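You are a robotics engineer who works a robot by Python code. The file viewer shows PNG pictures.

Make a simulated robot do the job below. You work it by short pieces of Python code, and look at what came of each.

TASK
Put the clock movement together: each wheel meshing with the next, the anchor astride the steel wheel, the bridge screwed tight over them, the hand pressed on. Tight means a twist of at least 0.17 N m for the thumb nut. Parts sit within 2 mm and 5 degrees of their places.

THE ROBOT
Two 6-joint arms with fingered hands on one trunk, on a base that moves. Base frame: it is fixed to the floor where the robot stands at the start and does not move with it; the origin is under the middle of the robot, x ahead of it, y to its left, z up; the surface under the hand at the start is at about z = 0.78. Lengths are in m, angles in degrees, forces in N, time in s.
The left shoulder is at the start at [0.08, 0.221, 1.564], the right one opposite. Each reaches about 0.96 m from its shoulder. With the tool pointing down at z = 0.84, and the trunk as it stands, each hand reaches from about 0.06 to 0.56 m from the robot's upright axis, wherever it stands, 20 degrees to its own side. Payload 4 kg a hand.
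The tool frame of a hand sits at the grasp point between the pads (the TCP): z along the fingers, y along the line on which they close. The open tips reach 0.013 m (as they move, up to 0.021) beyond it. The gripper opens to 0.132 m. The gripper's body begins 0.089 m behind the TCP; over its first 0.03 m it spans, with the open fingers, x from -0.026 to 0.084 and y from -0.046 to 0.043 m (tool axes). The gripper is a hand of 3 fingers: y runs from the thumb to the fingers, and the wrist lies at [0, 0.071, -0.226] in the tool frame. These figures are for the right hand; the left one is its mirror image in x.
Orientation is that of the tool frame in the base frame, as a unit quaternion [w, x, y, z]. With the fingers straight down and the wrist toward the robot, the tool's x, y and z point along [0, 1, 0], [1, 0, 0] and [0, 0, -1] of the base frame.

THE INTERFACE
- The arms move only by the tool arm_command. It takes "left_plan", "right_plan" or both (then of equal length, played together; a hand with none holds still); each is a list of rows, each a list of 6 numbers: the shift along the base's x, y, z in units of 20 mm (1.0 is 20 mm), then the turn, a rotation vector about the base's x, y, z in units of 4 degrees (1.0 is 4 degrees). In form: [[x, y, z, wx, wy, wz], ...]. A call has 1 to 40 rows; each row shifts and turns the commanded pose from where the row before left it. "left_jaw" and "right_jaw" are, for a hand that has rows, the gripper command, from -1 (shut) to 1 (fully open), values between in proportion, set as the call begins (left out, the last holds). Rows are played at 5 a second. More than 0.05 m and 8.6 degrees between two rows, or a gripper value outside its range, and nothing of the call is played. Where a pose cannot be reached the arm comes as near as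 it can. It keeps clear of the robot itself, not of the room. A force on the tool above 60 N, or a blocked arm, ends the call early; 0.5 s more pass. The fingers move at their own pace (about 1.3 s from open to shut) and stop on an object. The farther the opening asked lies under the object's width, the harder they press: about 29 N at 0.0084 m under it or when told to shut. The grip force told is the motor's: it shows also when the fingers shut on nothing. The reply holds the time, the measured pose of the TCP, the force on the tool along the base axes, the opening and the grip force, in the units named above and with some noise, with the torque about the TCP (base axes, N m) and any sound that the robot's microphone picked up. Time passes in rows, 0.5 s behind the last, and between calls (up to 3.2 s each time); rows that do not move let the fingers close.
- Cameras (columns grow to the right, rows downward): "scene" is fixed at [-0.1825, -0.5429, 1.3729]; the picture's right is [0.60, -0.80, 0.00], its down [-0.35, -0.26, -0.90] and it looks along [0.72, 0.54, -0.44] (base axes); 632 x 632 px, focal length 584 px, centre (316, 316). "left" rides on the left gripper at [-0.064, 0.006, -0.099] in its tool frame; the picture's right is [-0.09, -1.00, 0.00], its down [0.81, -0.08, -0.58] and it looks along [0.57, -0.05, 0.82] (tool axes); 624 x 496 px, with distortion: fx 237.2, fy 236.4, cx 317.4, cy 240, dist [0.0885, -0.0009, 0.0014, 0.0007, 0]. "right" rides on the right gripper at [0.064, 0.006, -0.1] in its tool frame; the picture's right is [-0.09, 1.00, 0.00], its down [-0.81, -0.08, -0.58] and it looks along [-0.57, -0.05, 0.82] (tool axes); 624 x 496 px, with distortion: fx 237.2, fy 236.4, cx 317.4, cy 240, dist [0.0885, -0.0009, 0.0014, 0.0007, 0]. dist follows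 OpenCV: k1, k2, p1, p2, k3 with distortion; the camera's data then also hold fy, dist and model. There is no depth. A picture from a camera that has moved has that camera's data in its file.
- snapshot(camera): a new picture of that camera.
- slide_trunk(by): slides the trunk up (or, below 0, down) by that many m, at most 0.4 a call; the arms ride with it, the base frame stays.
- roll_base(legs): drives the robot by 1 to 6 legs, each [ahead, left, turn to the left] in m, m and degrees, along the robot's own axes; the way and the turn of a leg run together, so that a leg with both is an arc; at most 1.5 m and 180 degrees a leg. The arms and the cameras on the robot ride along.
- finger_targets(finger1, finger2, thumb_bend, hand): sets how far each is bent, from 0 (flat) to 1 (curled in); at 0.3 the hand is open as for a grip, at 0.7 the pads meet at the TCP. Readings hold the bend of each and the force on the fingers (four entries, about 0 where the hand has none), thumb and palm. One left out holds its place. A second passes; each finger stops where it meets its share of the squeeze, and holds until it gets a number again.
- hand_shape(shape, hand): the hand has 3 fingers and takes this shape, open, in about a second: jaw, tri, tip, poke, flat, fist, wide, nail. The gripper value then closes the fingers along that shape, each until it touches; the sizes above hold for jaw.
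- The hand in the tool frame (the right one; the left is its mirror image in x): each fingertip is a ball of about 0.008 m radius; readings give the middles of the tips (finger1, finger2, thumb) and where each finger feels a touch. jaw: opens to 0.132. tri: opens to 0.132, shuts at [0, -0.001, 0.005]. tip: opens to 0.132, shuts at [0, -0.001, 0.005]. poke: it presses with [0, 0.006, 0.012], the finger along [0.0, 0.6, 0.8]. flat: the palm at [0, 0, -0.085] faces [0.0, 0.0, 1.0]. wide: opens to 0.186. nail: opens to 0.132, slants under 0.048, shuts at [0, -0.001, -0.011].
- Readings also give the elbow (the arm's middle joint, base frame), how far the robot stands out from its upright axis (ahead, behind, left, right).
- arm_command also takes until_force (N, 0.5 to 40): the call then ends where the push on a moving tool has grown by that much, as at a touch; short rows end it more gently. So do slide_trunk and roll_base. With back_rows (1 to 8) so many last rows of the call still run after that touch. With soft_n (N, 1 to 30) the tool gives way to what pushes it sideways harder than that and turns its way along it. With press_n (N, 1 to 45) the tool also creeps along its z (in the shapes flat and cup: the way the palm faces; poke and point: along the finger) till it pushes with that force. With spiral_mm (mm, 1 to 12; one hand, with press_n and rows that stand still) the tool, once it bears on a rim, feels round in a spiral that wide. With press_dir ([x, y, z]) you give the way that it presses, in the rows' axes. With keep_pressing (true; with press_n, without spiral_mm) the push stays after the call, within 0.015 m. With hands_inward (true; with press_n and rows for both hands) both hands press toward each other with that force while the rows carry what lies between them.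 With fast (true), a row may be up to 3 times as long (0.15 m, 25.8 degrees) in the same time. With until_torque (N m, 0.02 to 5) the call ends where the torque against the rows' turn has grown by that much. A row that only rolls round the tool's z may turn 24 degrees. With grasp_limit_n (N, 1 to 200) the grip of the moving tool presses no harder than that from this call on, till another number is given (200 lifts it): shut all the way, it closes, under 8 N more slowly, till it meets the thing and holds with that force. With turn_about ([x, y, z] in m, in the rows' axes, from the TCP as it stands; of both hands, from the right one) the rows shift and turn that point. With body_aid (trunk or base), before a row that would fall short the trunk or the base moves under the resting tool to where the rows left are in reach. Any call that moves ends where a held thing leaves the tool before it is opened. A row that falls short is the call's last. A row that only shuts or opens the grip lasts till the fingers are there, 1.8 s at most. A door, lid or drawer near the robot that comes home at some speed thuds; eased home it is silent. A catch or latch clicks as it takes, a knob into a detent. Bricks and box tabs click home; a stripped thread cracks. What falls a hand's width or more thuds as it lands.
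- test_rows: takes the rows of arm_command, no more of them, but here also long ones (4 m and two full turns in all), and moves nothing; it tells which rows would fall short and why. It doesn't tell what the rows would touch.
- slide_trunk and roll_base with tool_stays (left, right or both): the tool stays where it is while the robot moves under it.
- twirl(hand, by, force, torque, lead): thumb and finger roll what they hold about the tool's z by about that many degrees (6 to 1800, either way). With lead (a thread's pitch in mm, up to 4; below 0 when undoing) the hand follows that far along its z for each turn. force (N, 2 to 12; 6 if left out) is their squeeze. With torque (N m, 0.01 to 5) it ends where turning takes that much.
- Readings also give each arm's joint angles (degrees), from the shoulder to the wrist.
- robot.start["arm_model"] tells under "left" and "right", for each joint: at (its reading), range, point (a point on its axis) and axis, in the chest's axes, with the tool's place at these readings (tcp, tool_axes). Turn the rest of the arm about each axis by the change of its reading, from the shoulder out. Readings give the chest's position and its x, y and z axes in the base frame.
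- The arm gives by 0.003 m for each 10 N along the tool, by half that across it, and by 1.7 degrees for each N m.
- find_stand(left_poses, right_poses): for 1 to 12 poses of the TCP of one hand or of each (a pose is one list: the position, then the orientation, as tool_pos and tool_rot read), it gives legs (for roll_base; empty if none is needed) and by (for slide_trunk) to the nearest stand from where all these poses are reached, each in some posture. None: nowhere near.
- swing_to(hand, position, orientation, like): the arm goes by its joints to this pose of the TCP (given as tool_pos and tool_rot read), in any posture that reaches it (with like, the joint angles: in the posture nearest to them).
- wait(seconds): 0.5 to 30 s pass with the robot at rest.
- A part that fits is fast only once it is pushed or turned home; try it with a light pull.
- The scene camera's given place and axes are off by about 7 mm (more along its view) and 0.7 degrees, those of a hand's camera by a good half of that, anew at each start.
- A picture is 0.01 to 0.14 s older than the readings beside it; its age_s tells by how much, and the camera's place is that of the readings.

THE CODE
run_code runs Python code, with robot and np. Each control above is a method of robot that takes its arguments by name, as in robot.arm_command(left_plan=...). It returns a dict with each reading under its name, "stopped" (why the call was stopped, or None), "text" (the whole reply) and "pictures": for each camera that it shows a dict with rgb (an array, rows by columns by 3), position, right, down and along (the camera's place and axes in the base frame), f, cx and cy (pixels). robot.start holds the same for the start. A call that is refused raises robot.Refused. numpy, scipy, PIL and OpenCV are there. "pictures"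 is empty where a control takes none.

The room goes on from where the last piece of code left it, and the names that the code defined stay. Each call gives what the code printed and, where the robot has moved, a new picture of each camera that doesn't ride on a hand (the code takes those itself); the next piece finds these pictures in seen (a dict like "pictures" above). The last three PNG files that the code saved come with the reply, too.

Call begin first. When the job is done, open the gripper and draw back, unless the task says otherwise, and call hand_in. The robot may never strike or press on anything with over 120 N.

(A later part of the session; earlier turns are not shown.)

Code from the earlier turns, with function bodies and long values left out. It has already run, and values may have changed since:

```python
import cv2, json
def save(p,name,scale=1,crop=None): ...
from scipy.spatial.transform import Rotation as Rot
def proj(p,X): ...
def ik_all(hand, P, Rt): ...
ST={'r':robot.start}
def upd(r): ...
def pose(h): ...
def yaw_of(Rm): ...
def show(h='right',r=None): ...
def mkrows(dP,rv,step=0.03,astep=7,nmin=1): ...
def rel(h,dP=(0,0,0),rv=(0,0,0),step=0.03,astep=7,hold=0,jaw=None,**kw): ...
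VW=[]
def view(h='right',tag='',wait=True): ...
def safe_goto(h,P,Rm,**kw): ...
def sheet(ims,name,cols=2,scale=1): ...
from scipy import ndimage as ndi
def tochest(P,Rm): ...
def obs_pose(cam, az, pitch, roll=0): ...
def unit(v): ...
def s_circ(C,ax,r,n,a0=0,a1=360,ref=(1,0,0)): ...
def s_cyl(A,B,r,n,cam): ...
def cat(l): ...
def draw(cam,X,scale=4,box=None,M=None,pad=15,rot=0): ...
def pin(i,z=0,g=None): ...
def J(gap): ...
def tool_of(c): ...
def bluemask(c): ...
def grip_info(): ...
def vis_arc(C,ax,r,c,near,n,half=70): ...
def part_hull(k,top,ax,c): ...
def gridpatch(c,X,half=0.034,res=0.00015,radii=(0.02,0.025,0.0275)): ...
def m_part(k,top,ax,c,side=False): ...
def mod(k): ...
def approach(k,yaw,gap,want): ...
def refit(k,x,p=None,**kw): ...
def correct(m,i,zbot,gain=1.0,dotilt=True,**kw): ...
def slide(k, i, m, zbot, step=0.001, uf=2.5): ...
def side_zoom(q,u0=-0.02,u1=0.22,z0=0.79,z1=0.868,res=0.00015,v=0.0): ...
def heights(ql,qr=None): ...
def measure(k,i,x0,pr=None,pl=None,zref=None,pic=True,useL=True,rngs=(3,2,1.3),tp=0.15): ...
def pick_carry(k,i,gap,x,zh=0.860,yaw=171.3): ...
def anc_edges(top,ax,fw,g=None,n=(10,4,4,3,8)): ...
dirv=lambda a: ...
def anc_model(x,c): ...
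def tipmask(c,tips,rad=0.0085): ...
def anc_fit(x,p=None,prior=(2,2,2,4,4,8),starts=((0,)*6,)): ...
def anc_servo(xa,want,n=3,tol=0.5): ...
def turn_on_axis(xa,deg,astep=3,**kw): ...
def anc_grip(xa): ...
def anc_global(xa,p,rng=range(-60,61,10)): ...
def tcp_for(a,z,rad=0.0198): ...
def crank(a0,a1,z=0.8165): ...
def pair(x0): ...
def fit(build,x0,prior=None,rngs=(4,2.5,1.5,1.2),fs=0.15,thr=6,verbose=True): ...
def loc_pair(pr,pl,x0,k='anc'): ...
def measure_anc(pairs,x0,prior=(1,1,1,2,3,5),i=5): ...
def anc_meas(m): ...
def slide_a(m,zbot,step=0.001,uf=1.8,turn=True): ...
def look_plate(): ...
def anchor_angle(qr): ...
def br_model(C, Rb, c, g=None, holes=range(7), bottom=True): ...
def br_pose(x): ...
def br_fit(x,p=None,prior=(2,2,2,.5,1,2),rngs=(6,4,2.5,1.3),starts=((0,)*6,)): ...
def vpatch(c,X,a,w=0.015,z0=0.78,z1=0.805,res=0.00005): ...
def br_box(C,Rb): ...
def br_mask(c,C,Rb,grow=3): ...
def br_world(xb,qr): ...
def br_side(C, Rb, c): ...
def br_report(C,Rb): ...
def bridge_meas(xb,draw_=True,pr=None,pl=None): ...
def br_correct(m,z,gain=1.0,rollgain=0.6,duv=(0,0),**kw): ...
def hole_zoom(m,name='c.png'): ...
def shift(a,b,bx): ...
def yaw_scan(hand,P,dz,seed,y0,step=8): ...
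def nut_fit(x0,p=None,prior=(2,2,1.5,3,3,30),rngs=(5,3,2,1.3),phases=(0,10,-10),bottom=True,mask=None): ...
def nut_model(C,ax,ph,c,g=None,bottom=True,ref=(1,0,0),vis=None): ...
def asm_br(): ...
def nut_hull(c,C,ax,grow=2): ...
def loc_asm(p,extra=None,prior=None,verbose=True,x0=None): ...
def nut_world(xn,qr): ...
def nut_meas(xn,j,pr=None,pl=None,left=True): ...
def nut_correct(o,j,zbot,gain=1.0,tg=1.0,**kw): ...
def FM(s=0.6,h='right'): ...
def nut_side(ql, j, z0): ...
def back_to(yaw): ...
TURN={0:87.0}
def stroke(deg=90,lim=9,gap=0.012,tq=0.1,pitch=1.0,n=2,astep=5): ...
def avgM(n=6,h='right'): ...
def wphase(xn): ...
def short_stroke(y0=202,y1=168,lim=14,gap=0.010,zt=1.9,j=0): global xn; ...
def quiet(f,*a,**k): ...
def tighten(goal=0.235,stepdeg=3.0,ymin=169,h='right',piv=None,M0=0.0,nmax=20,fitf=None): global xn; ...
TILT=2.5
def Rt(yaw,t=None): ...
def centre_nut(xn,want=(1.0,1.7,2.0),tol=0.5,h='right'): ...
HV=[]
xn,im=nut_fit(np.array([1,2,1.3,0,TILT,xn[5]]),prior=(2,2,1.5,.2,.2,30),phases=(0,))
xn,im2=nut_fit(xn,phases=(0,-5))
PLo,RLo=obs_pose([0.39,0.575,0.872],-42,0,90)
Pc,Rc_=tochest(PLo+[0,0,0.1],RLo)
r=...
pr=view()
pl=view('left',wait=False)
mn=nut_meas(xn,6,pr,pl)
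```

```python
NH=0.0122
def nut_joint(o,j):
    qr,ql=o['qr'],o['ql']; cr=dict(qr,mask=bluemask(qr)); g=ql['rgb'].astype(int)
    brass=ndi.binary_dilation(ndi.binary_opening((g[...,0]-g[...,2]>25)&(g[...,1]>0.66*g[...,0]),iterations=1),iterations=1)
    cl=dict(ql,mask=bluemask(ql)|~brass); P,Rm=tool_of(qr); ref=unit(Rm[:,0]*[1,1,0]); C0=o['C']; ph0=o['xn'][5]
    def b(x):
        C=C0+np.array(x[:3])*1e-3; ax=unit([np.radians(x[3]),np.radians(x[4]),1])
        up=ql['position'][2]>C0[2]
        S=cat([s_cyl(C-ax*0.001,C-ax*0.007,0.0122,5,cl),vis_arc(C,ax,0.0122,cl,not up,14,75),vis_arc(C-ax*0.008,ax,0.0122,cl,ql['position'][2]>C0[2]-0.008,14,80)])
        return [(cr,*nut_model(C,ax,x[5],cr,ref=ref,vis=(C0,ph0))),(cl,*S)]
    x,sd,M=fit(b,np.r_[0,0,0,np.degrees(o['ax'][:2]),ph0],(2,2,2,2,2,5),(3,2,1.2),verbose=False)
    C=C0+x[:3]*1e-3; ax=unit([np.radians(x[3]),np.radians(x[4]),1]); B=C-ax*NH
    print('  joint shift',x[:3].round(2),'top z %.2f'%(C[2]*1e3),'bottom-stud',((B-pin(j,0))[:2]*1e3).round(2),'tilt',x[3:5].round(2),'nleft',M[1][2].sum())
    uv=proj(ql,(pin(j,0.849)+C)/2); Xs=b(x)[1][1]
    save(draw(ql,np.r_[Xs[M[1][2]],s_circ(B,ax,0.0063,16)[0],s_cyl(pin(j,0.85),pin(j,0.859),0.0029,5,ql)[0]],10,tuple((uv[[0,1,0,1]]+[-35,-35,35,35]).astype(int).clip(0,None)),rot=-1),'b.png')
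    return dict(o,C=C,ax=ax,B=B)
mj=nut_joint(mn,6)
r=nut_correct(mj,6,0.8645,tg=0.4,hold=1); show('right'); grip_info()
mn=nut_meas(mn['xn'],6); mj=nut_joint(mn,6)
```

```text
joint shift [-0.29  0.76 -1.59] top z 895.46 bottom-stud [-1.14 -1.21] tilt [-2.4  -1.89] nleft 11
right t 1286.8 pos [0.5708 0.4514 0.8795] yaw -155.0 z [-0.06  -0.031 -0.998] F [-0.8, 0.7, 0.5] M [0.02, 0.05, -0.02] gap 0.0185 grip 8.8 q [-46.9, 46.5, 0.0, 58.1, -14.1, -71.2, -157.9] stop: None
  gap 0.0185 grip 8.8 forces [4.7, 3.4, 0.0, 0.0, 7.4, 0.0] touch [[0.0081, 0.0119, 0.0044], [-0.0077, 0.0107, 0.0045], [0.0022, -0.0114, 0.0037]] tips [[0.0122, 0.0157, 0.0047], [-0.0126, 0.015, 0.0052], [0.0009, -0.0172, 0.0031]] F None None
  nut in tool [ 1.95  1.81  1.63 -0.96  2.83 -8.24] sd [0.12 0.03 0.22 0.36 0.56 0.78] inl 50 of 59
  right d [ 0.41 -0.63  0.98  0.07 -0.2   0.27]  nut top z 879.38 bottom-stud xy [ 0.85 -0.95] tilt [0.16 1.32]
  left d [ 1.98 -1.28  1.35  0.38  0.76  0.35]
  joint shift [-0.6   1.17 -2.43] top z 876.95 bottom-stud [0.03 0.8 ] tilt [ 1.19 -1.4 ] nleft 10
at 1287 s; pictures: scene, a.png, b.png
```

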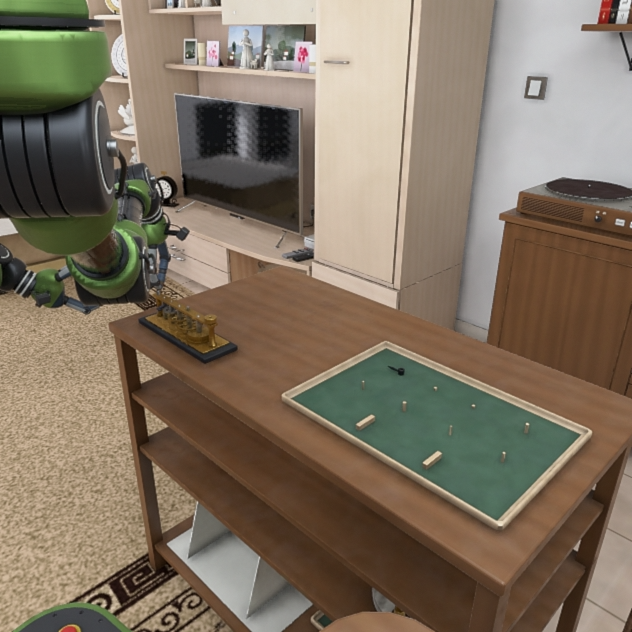

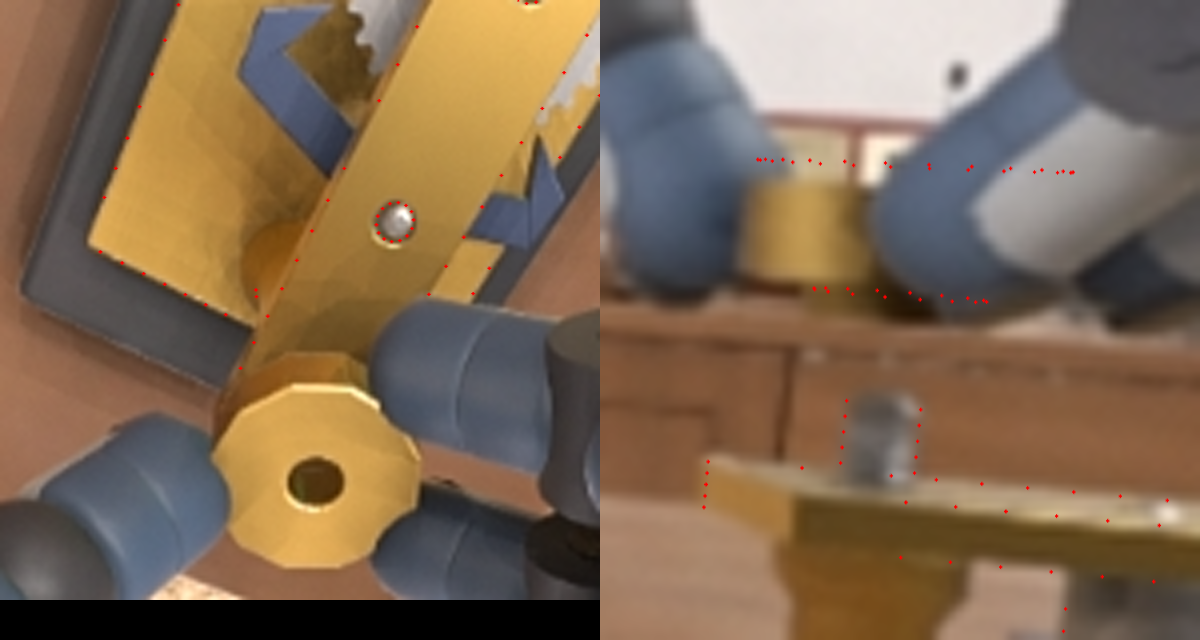

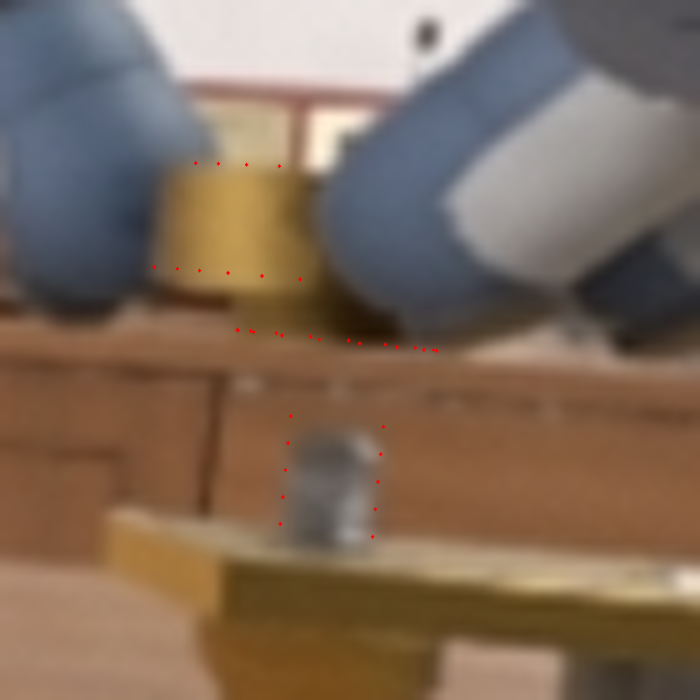

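```python
P,Rm=pose('right'); v=Rot.from_matrix(Rt(yaw_of(Rm))@Rm.T).as_rotvec(degrees=True)*0.6; piv=(Rm@np.array([0.001,0.0018,0.015])).tolist()
r=rel('right',[-0.0001,-0.0006,-0.003],v,step=0.001,astep=0.5,turn_about=piv,hold=1); show('right')
mn=nut_meas(mn['xn'],6); mj=nut_joint(mn,6)
```

```text
right t 1288.5 pos [0.5697 0.4504 0.8759] yaw -154.8 z [-0.052 -0.022 -0.998] F [-0.2, 0.1, 0.7] M [0.01, 0.02, -0.02] gap 0.0185 grip 9.0 q [-46.9, 45.8, 0.0, 58.7, -14.1, -70.7, -157.8] stop: None
  nut in tool [ 2.    1.81  1.53 -0.94  2.77 -8.07] sd [0.12 0.03 0.23 0.37 0.57 0.82] inl 49 of 60
  right d [0. 0. 0. 0. 0. 0.]  nut top z 875.78 bottom-stud xy [ 0.79 -0.12] tilt [0.05 0.93]
  left d [ 2.32 -1.23  1.24  0.34  0.75  0.25]
  joint shift [-0.36  0.82 -1.68] top z 874.10 bottom-stud [0.42 1.05] tilt [ 0.09 -0.77] nleft 9
at 1289 s; pictures: scene, a.png, b.png
```

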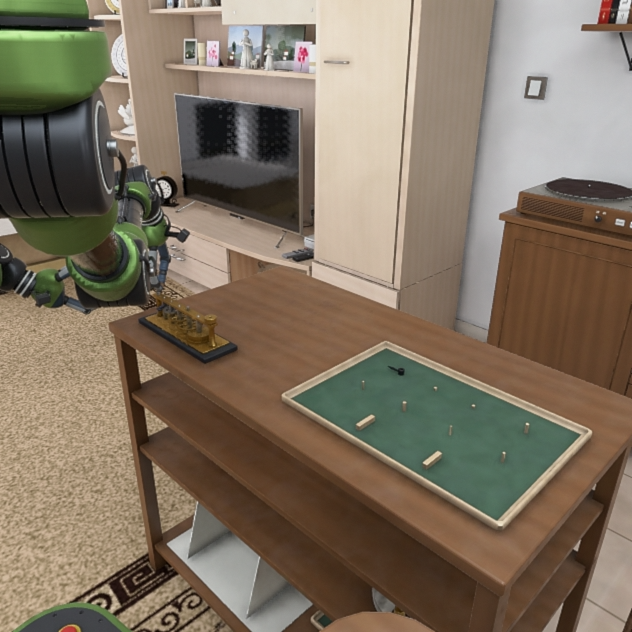

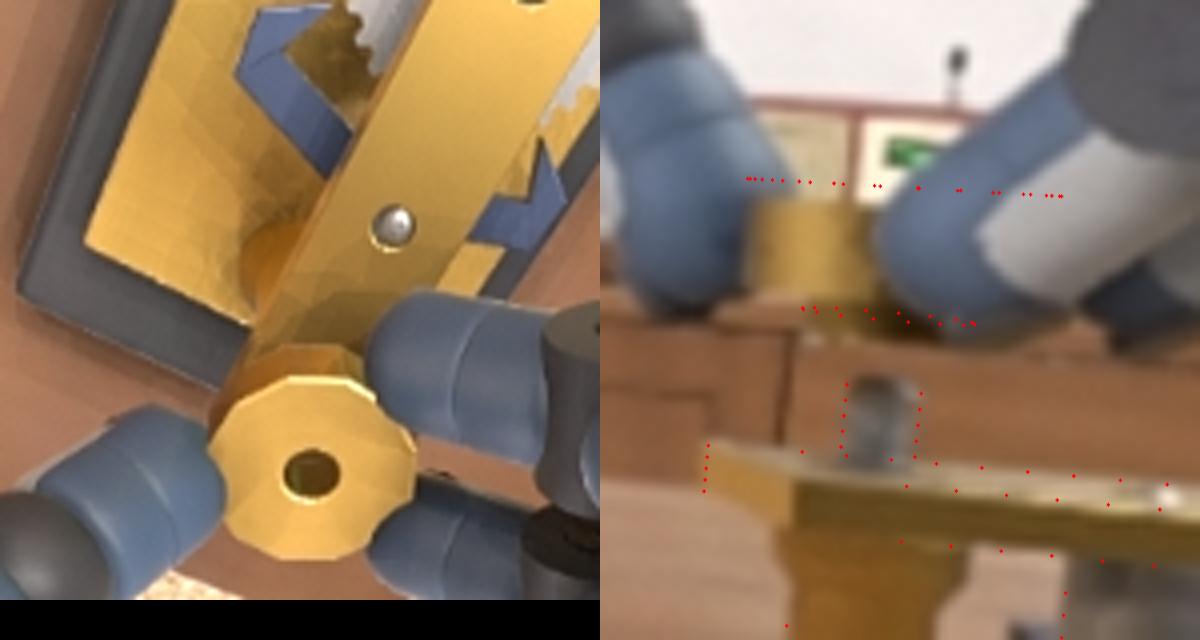

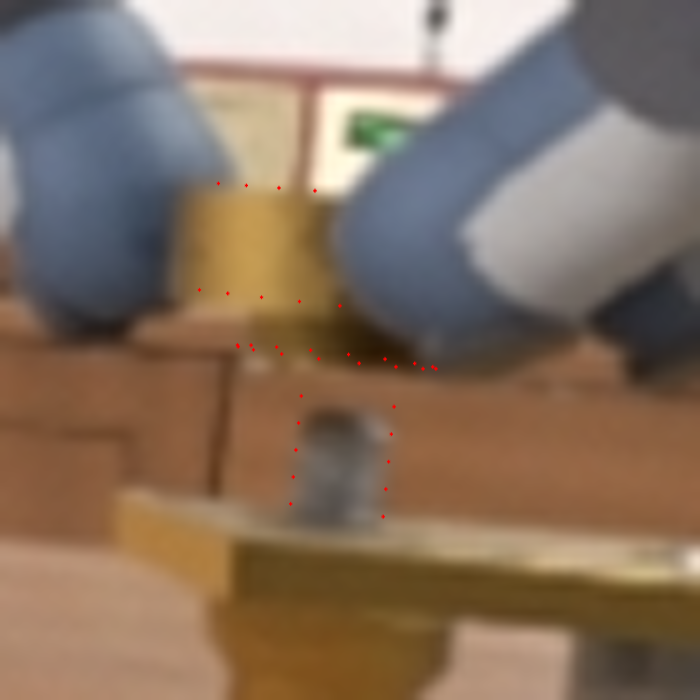

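```python
r=rel('right',[0,0,-0.0075],step=0.0007,hold=1,until_force=1.8); show('right'); print(FM(),r['right_touch'])
mn=nut_meas(mn['xn'],6); mj=nut_joint(mn,6)
```

```text
right t 1291.5 pos [0.5696 0.4503 0.8694] yaw -154.8 z [-0.052 -0.022 -0.998] F [-2.2, 1.7, -0.1] M [0.03, 0.04, -0.02] gap 0.0189 grip 9.1 q [-46.8, 45.5, 0.0, 58.0, -14.1, -69.7, -157.6] stop: None
(array([-0.48,  1.28, -0.2 ]), array([0.01, 0.01, 0.01])) [[0.0072, 0.0126, 0.0029], [-0.0078, 0.0104, 0.0036], [0.0023, -0.0096, 0.0033]]
  nut in tool [ 1.38  2.03  1.71  0.47  2.9  -9.95] sd [0.14 0.03 0.26 0.41 0.61 0.83] inl 49 of 60
  right d [0. 0. 0. 0. 0. 0.]  nut top z 867.25 bottom-stud xy [ 0.48 -0.18] tilt [ 0.54 -0.43]
  left d [ 2.27 -1.44  1.07  0.32  0.72  0.32]
  joint shift [-0.2   0.43 -0.86] top z 866.39 bottom-stud [0.2  0.37] tilt [ 0.91 -1.  ] nleft 13
at 1293 s; pictures: scene, a.png, b.png
```

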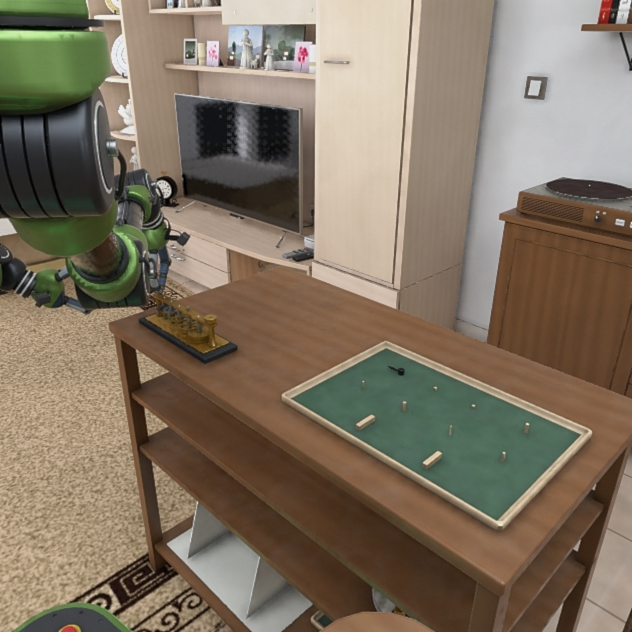

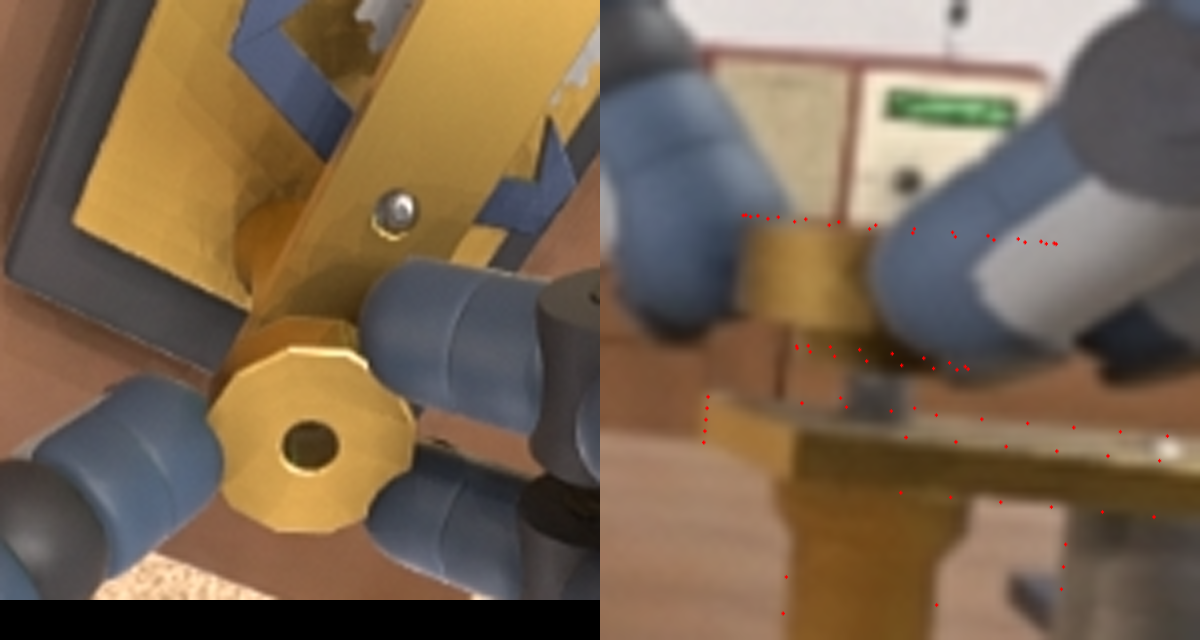

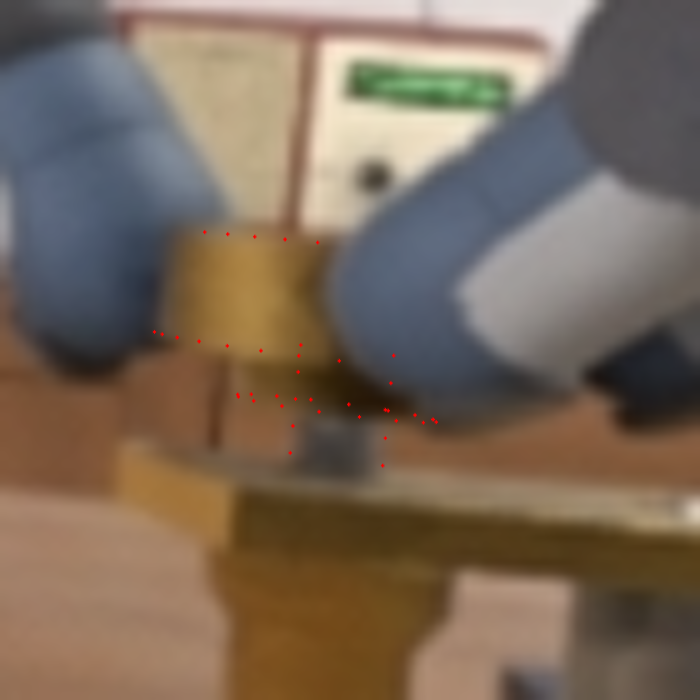

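```python
def hullmask(c,X,grow=2):
    m=np.zeros(c['rgb'].shape[:2],np.uint8); D=np.array(X)-c['position']; ok=(D@c['along'])/np.linalg.norm(D,axis=1)>0.42
    if ok.sum()<3: return m>0
    cv2.fillConvexPoly(m,cv2.convexHull(np.round(proj(c,np.array(X)[ok])).astype(np.int32)),1)
    return ndi.binary_dilation(m,iterations=grow) if grow else m>0
r=rel('right',[0,0.0003,-0.0015],step=0.0005,hold=1,until_force=1.5); show('right'); print(FM())
PIV=np.array([0.0009,0.0019,0.0]); F=np.zeros(3)
for k in range(2):
    P,Rm=pose('right'); rows=mkrows(np.zeros(3),np.array([0,0,-28.]),0.03,4)
    t=robot.test_rows(right_plan=rows)['text']
    if not t.startswith('every row'): print(t[:200]); break
    r=rel('right',np.clip(F/9,-.5,.5)*1e-3*[1,1,0]+[0,0,-0.0001],[0,0,-28],astep=4,turn_about=(Rm@PIV).tolist(),until_torque=0.12); show('right'); F,M=FM(); print(F,M)
    if r['stopped']: break
r=rel('right',[0,0,0.001],step=0.0005,hold=1); print('pull',FM())
r=rel('right',[0,0,-0.001],step=0.0005,hold=1); print(FM())
mn=nut_meas(mn['xn'],6)
```

```text
right t 1293.8 pos [0.5695 0.4503 0.8679] yaw -154.8 z [-0.052 -0.022 -0.998] F [-0.9, 1.7, -1.7] M [0.0, 0.0, 0.0] gap 0.0191 grip 9.5 q [-46.9, 45.4, 0.0, 58.0, -14.2, -69.6, -157.6] stop: stopped in row 3 (right hand): the force on the tool changed by as much as was asked; the commanded pose now lies on the row's line, as far along as the tool got
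(array([-0.83,  2.34, -2.75]), array([ 0.03, -0.01,  0.02]))
right t 1296.3 pos [0.5705 0.4494 0.8683] yaw 176.9 z [-0.049  0.003 -0.999] F [-2.0, -0.1, -0.4] M [0.01, 0.03, 0.03] gap 0.0192 grip 9.4 q [-48.9, 49.1, 0.0, 51.0, -29.8, -77.3, -127.5] stop: None
[-2.42  0.36 -0.63] [0.03 0.02 0.02]
right t 1299.1 pos [0.5698 0.448  0.868 ] yaw 148.8 z [-0.04   0.026 -0.999] F [-2.8, 0.5, -2.4] M [0.03, 0.01, 0.03] gap 0.0181 grip 8.9 q [-49.8, 56.3, 0.0, 37.0, -37.2, -87.5, -99.6] stop: None
[-2.98  0.87 -1.53] [-0.01  0.06  0.03]
pull (array([-3.53, -0.36, -1.46]), array([0.02, 0.03, 0.  ]))
(array([-4.24,  0.37, -0.84]), array([ 0.  , -0.02,  0.07]))
  nut in tool [  1.68   2.94   1.82  -0.7    3.04 -10.62] sd [0.11 0.03 0.22 0.35 0.61 0.79] inl 52 of 56
  right d [ 0.93 -0.96  0.49 -0.02 -0.29  0.07]  nut top z 866.30 bottom-stud xy [-0.6  -1.04] tilt [0.   0.85]
  left d [ 1.82 -1.4   1.09  0.35  0.58  0.38]
at 1303 s; pictures: scene, a.png
```

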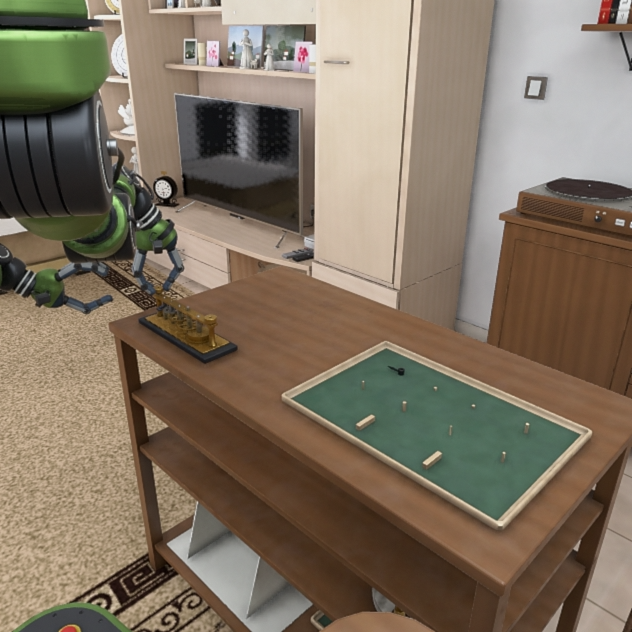

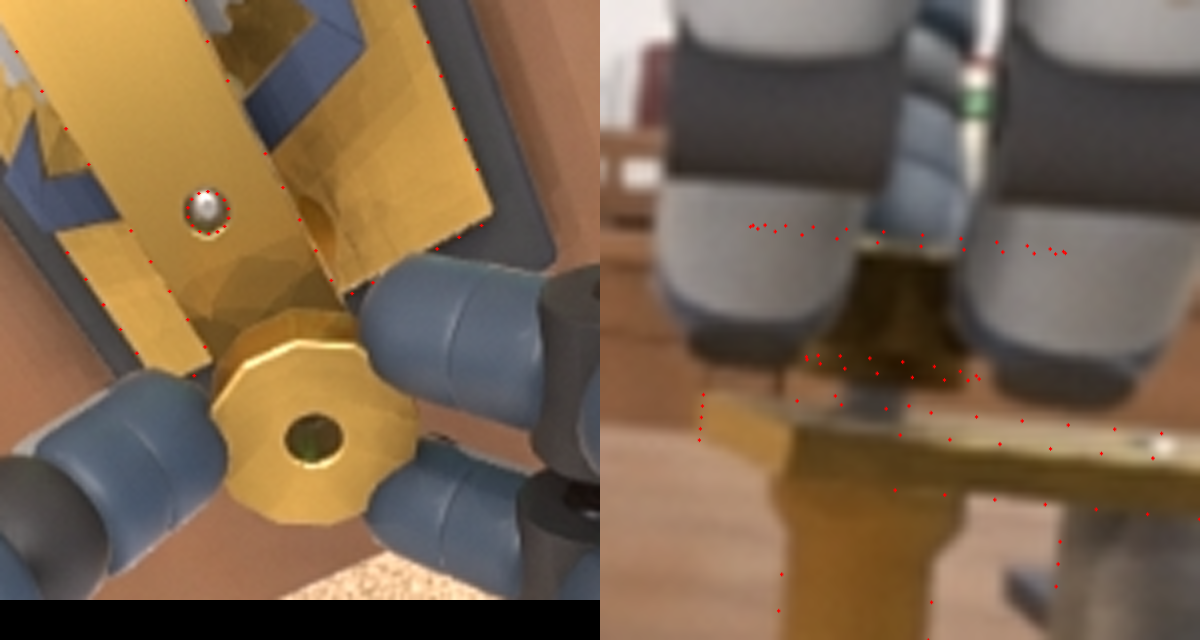

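```python
TURN[6]=56.0; FFW=np.array([-0.7,0.0,0]); WANT=np.array([1.0,2.0,2.8])
def stroke6(y0=210,y1=148,lim=10,gap=0.012,tq=0.1,astep=4.5):
    global xn,FFW
    back_to(y0); xn,_=quiet(nut_fit,np.r_[WANT,0,TILT,0]); ph=wphase(xn)
    if np.abs(xn[:3]-WANT).max()>3.5: print('fit odd',xn); return 0,'odd'
    centre_nut(xn,want=WANT,tol=0.7)
    r=rel('right',hold=5,jaw=J(gap),grasp_limit_n=lim); P,Rm=pose('right'); F0=np.array(r['right_mean force']); ya=yaw_of(Rm)%360
    r=rel('right',(np.clip(F0/9,-0.5,0.5)*[1,1,0]+FFW+[0,0,-0.17])*1e-3,[0,0,y1-ya],astep=astep,hold=2,turn_about=(Rm@PIV).tolist(),until_torque=tq); st=r['stopped']
    F=np.array(r.get('right_mean force',r['right_wrist_force'])); mz=r['right_moment'][2]; t=r.get('right_touch'); yb=yaw_of(pose('right')[1])%360
    if mz>0.06 or st: F,M=avgM(4); mz=M[2]
    if not st: FFW=np.clip(FFW+F/25*[1,1,0],-1.5,1.5)
    TURN[6]+=ya-yb
    print('total %.0f'%TURN[6],'nut',xn[:3].round(1),'phase %.1f'%ph,'F0',F0.round(1),'F',F.round(1),'Mz %.3f'%mz,'touch z',[q and round(q[2]*1e3,1) for q in t] if t else None,st or '')
    return mz,st
r=rel('right',[-0.0006,0,0],hold=1)
for k in range(8):
    mz,st=stroke6()
    if st or mz>0.07: break
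mn=nut_meas(xn,6)
```

```text
total 117 nut [0.9 1.9 2.9] phase 18.5 F0 [ 0.5  0.5 -0. ] F [-0.2 -1.2  0.5] Mz 0.030 touch z [4.8, 4.4, 4.2] 
total 178 nut [0.5 2.  3. ] phase 20.1 F0 [ 0.4 -0.1  0. ] F [-0.9 -0.9 -0.3] Mz 0.040 touch z [4.1, 4.2, 3.0] 
total 240 nut [0.6 2.4 3.1] phase 29.8 F0 [ 0.3  0.2 -0. ] F [ 0.2 -1.2  0.2] Mz 0.020 touch z [3.5, 4.2, 3.7] 
total 303 nut [1.8 0.9 3.3] phase 5.0 F0 [0.1 0.  0.1] F [ 2.5 -0.4 -0.2] Mz 0.040 touch z [4.3, 3.4, 4.7] 
total 364 nut [1.4 1.  3. ] phase 2.1 F0 [ 0.9  0.6 -0.1] F [-0.6 -0.8  0.1] Mz 0.010 touch z [4.1, 4.4, 4.4] 
total 426 nut [1.  1.7 3.4] phase 3.3 F0 [ 0.6  0.4 -0.1] F [-0.6 -1.6  0.8] Mz 0.040 touch z [4.0, 4.1, 3.2] 
total 487 nut [1.8 1.6 2.6] phase 12.4 F0 [0.9 0.3 0.2] F [-1.4 -1.6  0. ] Mz 0.050 touch z [4.1, 4.6, 4.1] 
total 548 nut [0.1 1.6 3. ] phase 11.4 F0 [-0.1 -0.2  0. ] F [ 0.2 -1.6  0. ] Mz 0.020 touch z [5.5, 5.9, 4.0] 
  nut in tool [-3.28  1.35 11.32 18.98  2.93 11.66] sd [0.19 0.06 0.37 0.77 0.98 1.41] inl 24 of 60
  right d [ 0.77 -0.73  0.01  0.06 -0.27  0.14]  nut top z 856.66 bottom-stud xy [4.04 6.71] tilt [-10.07 -15.34]
  left d [ 2.21 -1.41  0.6   0.2   0.61  0.32]
at 1387 s; pictures: scene, a.png
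```

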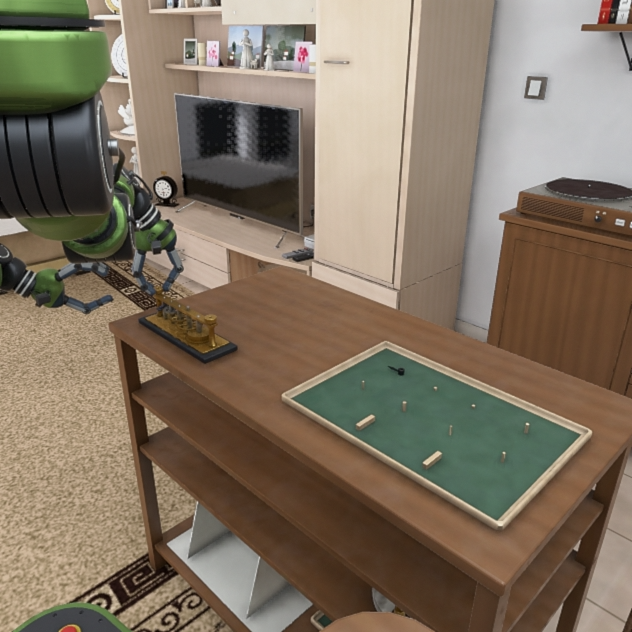

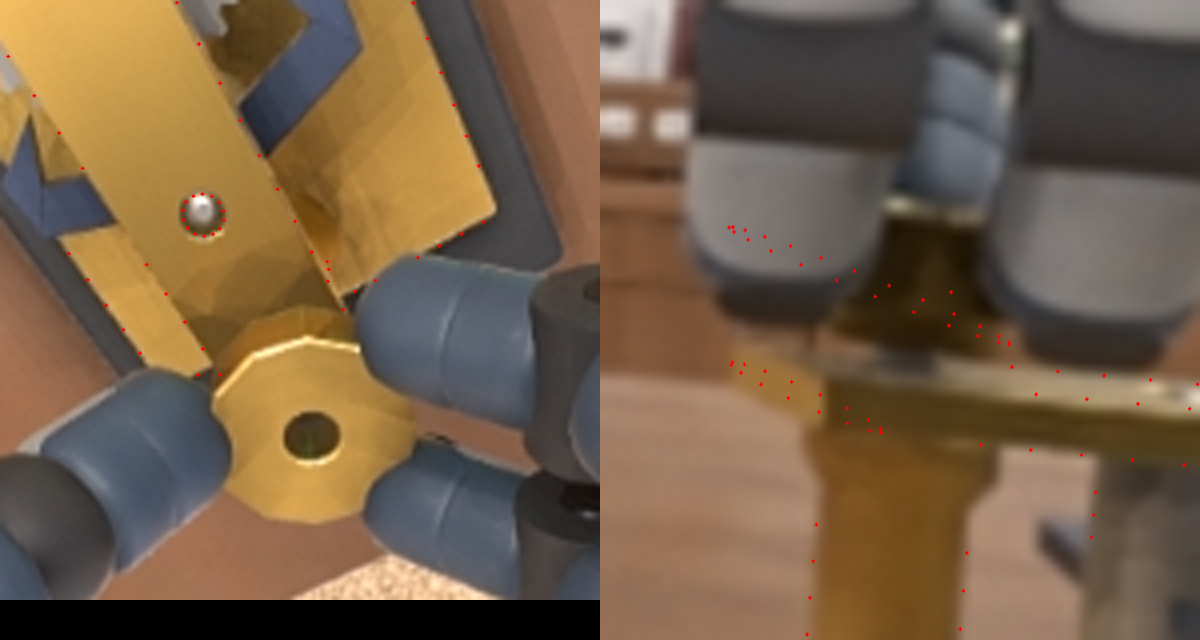

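```python
for k in range(10):
    mz,st=stroke6()
    if st or mz>0.07: break
xn,_=nut_fit(np.r_[WANT,0,TILT,0],prior=(1,1,1,1,1,30)); mn=nut_meas(xn,6)
```

```text
total 610 nut [1.8 1.3 3. ] phase 10.5 F0 [0.9 0.5 0.1] F [-0.8 -0.2 -0.5] Mz 0.030 touch z [4.1, 4.6, 2.4] 
total 672 nut [1.8 1.9 3.1] phase 16.1 F0 [1.1 0.8 0.2] F [ 1.  -1.9  0.1] Mz 0.010 touch z [4.6, 5.5, 4.0] 
total 733 nut [1.7 1.1 3.5] phase 24.2 F0 [0.4 0.2 0. ] F [-2.8 -3.1 -0.1] Mz 0.040 touch z [4.9, 4.8, 3.1] 
total 795 nut [0.7 2.8 2.8] phase 21.6 F0 [0.  0.1 0.1] F [ 1.3  0.5 -0.3] Mz 0.040 touch z [4.7, 6.5, 4.5] 
total 857 nut [1.1 0.  3.1] phase 21.9 F0 [ 0.5  0.2 -0.2] F [ 2.7 -1.8 -0.1] Mz 0.040 touch z [3.1, 3.9, 4.3] 
total 918 nut [1.9 0.6 3.5] phase 28.4 F0 [-0.4 -0.2  0.1] F [2.  0.6 0.2] Mz 0.000 touch z [5.2, 5.0, 4.8] 
total 979 nut [2.4 1.3 2.4] phase 29.2 F0 [ 0.6  0.4 -0.2] F [-2.3 -1.2 -0.8] Mz 0.040 touch z [3.5, 3.9, 3.4] 
total 1041 nut [0.4 1.8 3. ] phase 26.8 F0 [0.  0.2 0.1] F [-1.4 -1.   0.1] Mz 0.050 touch z [5.2, 5.3, 3.9] 
total 1103 nut [0.5 1.6 3.2] phase 1.2 F0 [ 1.6  0.6 -0.1] F [-0.3 -2.7 -0.2] Mz 0.020 touch z [5.6, 4.5, 5.1] 
total 1164 nut [1.1 2.  3. ] phase 7.5 F0 [0.6 0.4 0.1] F [0.5 2.9 0. ] Mz 0.020 touch z [5.0, 5.4, 3.8] 
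  nut in tool [-0.09  2.34  2.22 -0.43  2.82  5.14] sd [0.13 0.04 0.25 0.36 0.61 0.83] inl 52 of 58
  nut in tool [-0.1   2.35  2.23 -0.46  2.91  5.1 ] sd [0.12 0.03 0.23 0.36 0.64 0.84] inl 51 of 58
  right d [ 1.07 -1.02  0.93 -0.07 -0.3  -0.11]  nut top z 863.35 bottom-stud xy [-0.38 -0.83] tilt [-0.26  0.62]
  left d [ 1.38 -1.01  1.36  0.34  0.66  0.44]
at 1492 s; pictures: scene, a.png
```

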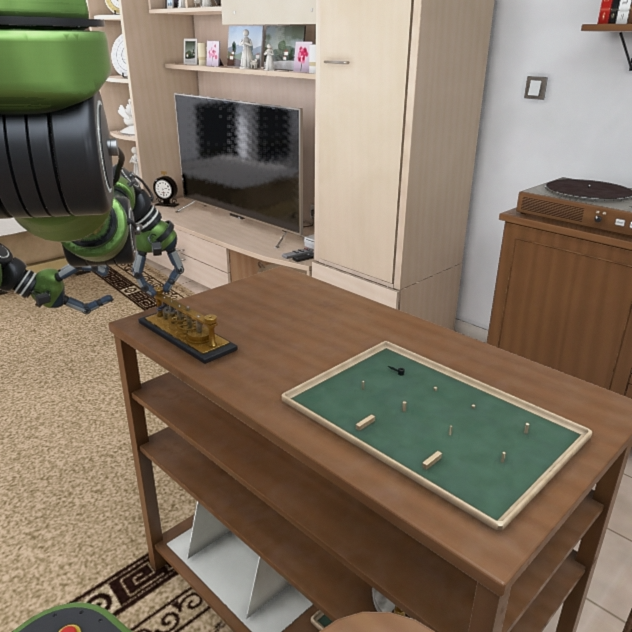

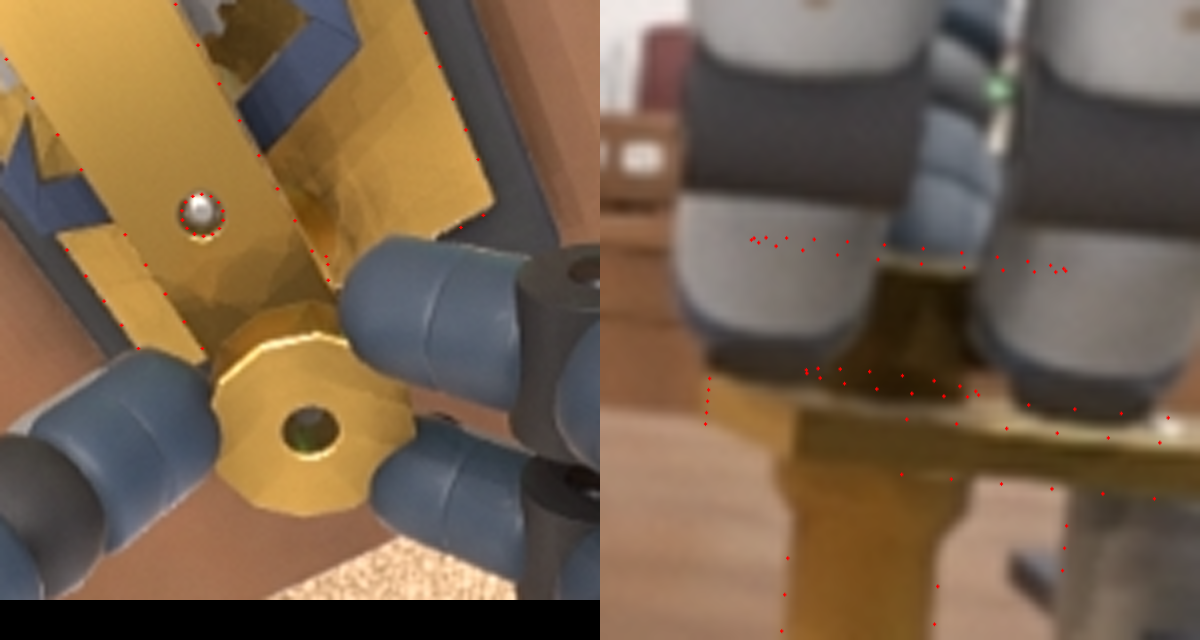

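```python
WANT=np.array([1.0,2.0,3.4])
def back_to(yaw):
    rel('right',hold=3,jaw=J(0.033)); P,Rm=pose('right'); d=(yaw-yaw_of(Rm)+180)%360-180
    r=rel('right',-FFW*1e-3*[1,1,0]*abs(d)/62+[0,0,0.0004],[0,0,d],astep=7,turn_about=(Rm@PIV).tolist(),until_force=4)
    if r['stopped']: print(r['stopped'])
for k in range(10):
    mz,st=stroke6(astep=3.5,lim=12)
    if st or mz>0.07: break
xn,_=nut_fit(np.r_[WANT,0,TILT,0],prior=(1,1,1,1,1,30)); mn=nut_meas(xn,6)
```

```text
total 1226 nut [0.7 1.  3.8] phase 3.8 F0 [0.6 0.6 0.1] F [-2.8 -0.8  0.1] Mz 0.040 touch z [4.1, 5.2, 2.8] 
total 1288 nut [0.7 2.6 3.1] phase 5.2 F0 [-0.9 -0.9 -0.1] F [ 0.8 -2.6  0. ] Mz 0.030 touch z [4.6, 4.8, 3.9] 
total 1351 nut [2.2 2.9 3.5] phase 11.5 F0 [1.3 1.4 0. ] F [ 1.  -0.1 -0.4] Mz 0.000 touch z [4.4, 4.3, 3.8] 
total 1412 nut [1.4 3.4 3.1] phase 7.9 F0 [ 1.2  0.8 -0.2] F [-1.  -2.1  0.1] Mz 0.030 touch z [4.3, 4.5, 4.4] 
total 1474 nut [1.5 3.3 3.9] phase 7.7 F0 [-0.3 -1.   0. ] F [-3.5  1.  -0.1] Mz 0.050 touch z [4.2, 5.4, 3.2] 
total 1536 nut [-0.5  1.3  3.7] phase 17.4 F0 [-0.4  0.3  0.1] F [ 1.8 -0.7 -0.2] Mz 0.020 touch z [4.4, 4.7, 3.5] 
total 1598 nut [2.2 2.2 3.8] phase 26.8 F0 [0.5 1.2 0.2] F [-2.5 -2.3  0.1] Mz 0.087 touch z [4.1, 3.4, 4.1] 
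  nut in tool [  1.     2.38   2.7    0.02   2.31 -12.78] sd [0.12 0.03 0.23 0.35 0.56 0.81] inl 52 of 59
  nut in tool [  1.04   2.39   2.65   0.03   2.82 -12.94] sd [0.11 0.03 0.22 0.35 0.57 0.8 ] inl 53 of 57
  right d [ 0.73 -0.9   0.34 -0.03 -0.25  0.11]  nut top z 862.37 bottom-stud xy [-0.37 -0.87] tilt [-0.59  0.43]
  left d [ 1.49 -1.25  1.09  0.3   0.6   0.48]
at 1577 s; pictures: scene, a.png
```

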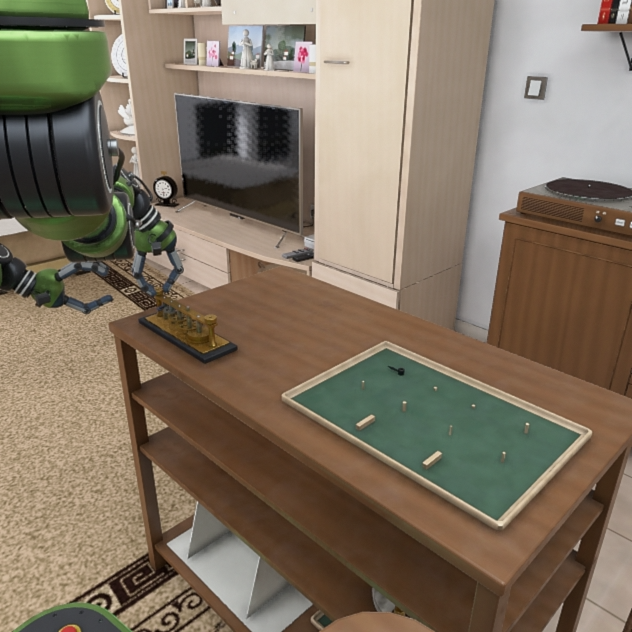

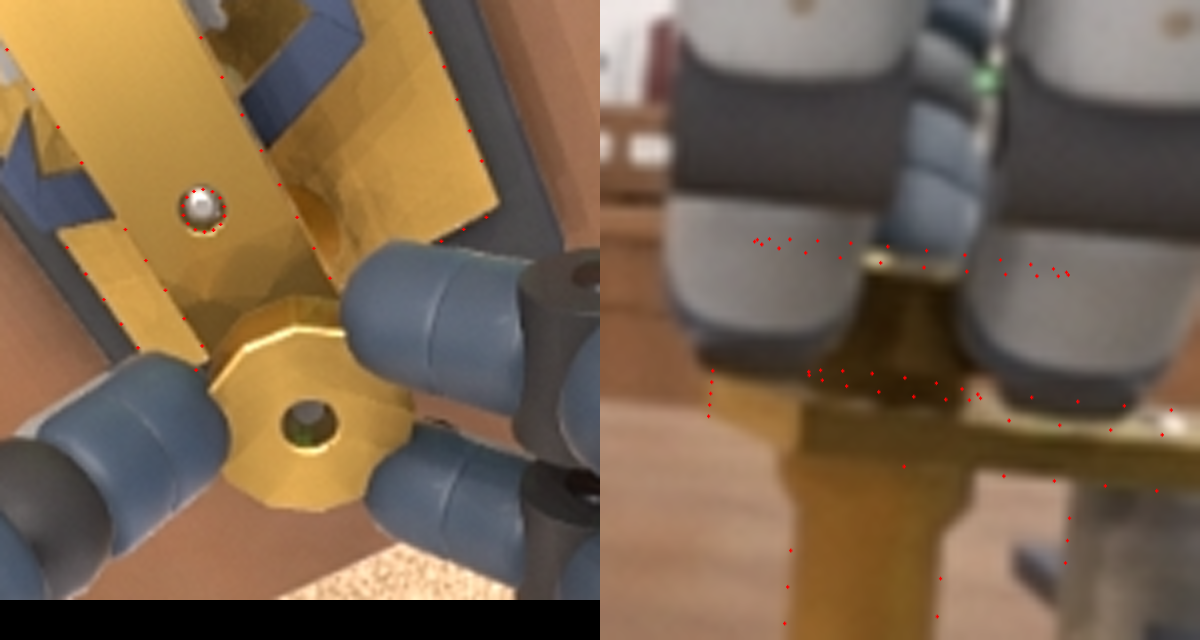

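```python
back_to(200); xn,_=nut_fit(np.r_[WANT,0,TILT,0]); print('free',wphase(xn))
if centre_nut(xn,want=(1.0,2.4,3.5),tol=0.4): xn,_=nut_fit(np.array([1.0,2.4,3.5,0,TILT,xn[5]]),phases=(0,))
r=rel('right',hold=6,jaw=J(0.006),grasp_limit_n=25); grip_info(); xn,_=nut_fit(xn,phases=(0,)); print('gripped',wphase(xn))
mn=nut_meas(xn,6)
PIV=np.array([0.0009,0.0025,0.0])
lg=tighten(goal=0.15,stepdeg=5,ymin=150)
mn=nut_meas(xn,6); xn=mn['xn']; print(wphase(xn))
```

```text
nut in tool [ 1.98  3.17  4.16  0.5   2.88 -4.1 ] sd [0.1  0.02 0.19 0.35 0.44 0.61] inl 68 of 76
free 15.688060820733881
  nut in tool [ 1.22  2.18  3.29  0.42  2.78 -4.72] sd [0.09 0.02 0.18 0.32 0.43 0.62] inl 69 of 76
  gap 0.0201 grip 25.0 forces [9.9, 11.3, 0.0, 0.0, 21.3, 0.0] touch [[0.0077, 0.0109, 0.0043], [-0.0068, 0.0122, 0.0037], [-0.0011, -0.0102, 0.0023]] tips [[0.0127, 0.0152, 0.004], [-0.0119, 0.015, 0.0044], [0.0, -0.0158, 0.0016]] F [0.76, 0.75, -0.16] None
  nut in tool [ 1.36  2.25  2.26 -0.07  3.27 -3.34] sd [0.13 0.04 0.25 0.37 0.65 0.78] inl 46 of 54
gripped 16.445472318277325
  nut in tool [ 1.19  2.21  2.54  0.17  3.35 -3.29] sd [0.14 0.04 0.27 0.4  0.69 0.84] inl 43 of 54
  right d [ 0.67 -0.91  1.61  0.11 -0.08  0.26]  nut top z 862.76 bottom-stud xy [-0.07 -0.46] tilt [-0.96 -0.53]
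  left d [ 1.63 -1.4   0.95  0.23  0.68  0.54]
  yaw 194.9 F [ 2.8  3.3 -0.1] Mz 0.020 nut angle 16.0 [10.2, 10.6, 21.2] touch z [3.4, 4.5, 1.3]  
  yaw 190.2 F [ 0.5  2.2 -0.1] Mz 0.055 nut angle 14.9 [11.1, 12.0, 19.5] touch z [3.4, 3.7, 1.5]  
  yaw 185.2 F [-0.3  2.5  0. ] Mz 0.065 nut angle 9.0 [11.6, 12.6, 19.4] touch z [3.7, 4.0, 1.8]  
  yaw 180.2 F [ 0.1  2.  -0.4] Mz 0.083 nut angle 5.5 [11.6, 12.8, 19.3] touch z [4.3, 4.0, 2.9]  
  yaw 175.1 F [ 0.4  2.7 -0.1] Mz 0.077 nut angle 1.8 [11.7, 13.6, 20.3] touch z [4.5, 4.0, 2.0]  
  yaw 170.1 F [ 0.3  3.2 -0. ] Mz 0.103 nut angle 27.1 [11.1, 13.3, 19.0] touch z [4.0, 3.9, 2.9]  
  yaw 165.3 F [0.7 3.9 0. ] Mz 0.128 nut angle 22.9 [11.1, 14.1, 19.6] touch z [4.1, 3.8, 2.7]  
  yaw 160.2 F [-0.9  2.4  0.1] Mz 0.110 nut angle 19.6 [12.6, 14.2, 19.0] touch z [3.8, 4.0, 3.6]  
  yaw 155.3 F [0.4 0.8 0.1] Mz 0.143 nut angle 14.6 [12.9, 13.3, 20.1] touch z [3.9, 3.9, 3.1]  
  yaw 153.5 F [-0.8  2.   0.3] Mz 0.135 nut angle 12.7 [13.1, 14.5, 19.0] touch z [3.8, 3.3, 2.9]  
  nut in tool [ 0.7   2.31  2.86  0.24  3.28 10.27] sd [0.14 0.04 0.27 0.39 0.73 0.96] inl 44 of 51
  right d [-0.04 -0.48  2.01 -0.05 -0.2   0.18]  nut top z 862.15 bottom-stud xy [-0.3  -0.65] tilt [-0.81 -0.04]
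  left d [ 1.39 -0.9   1.34  0.33  0.63  0.42]
13.777765742556824
at 1616 s; pictures: scene, a.png
```

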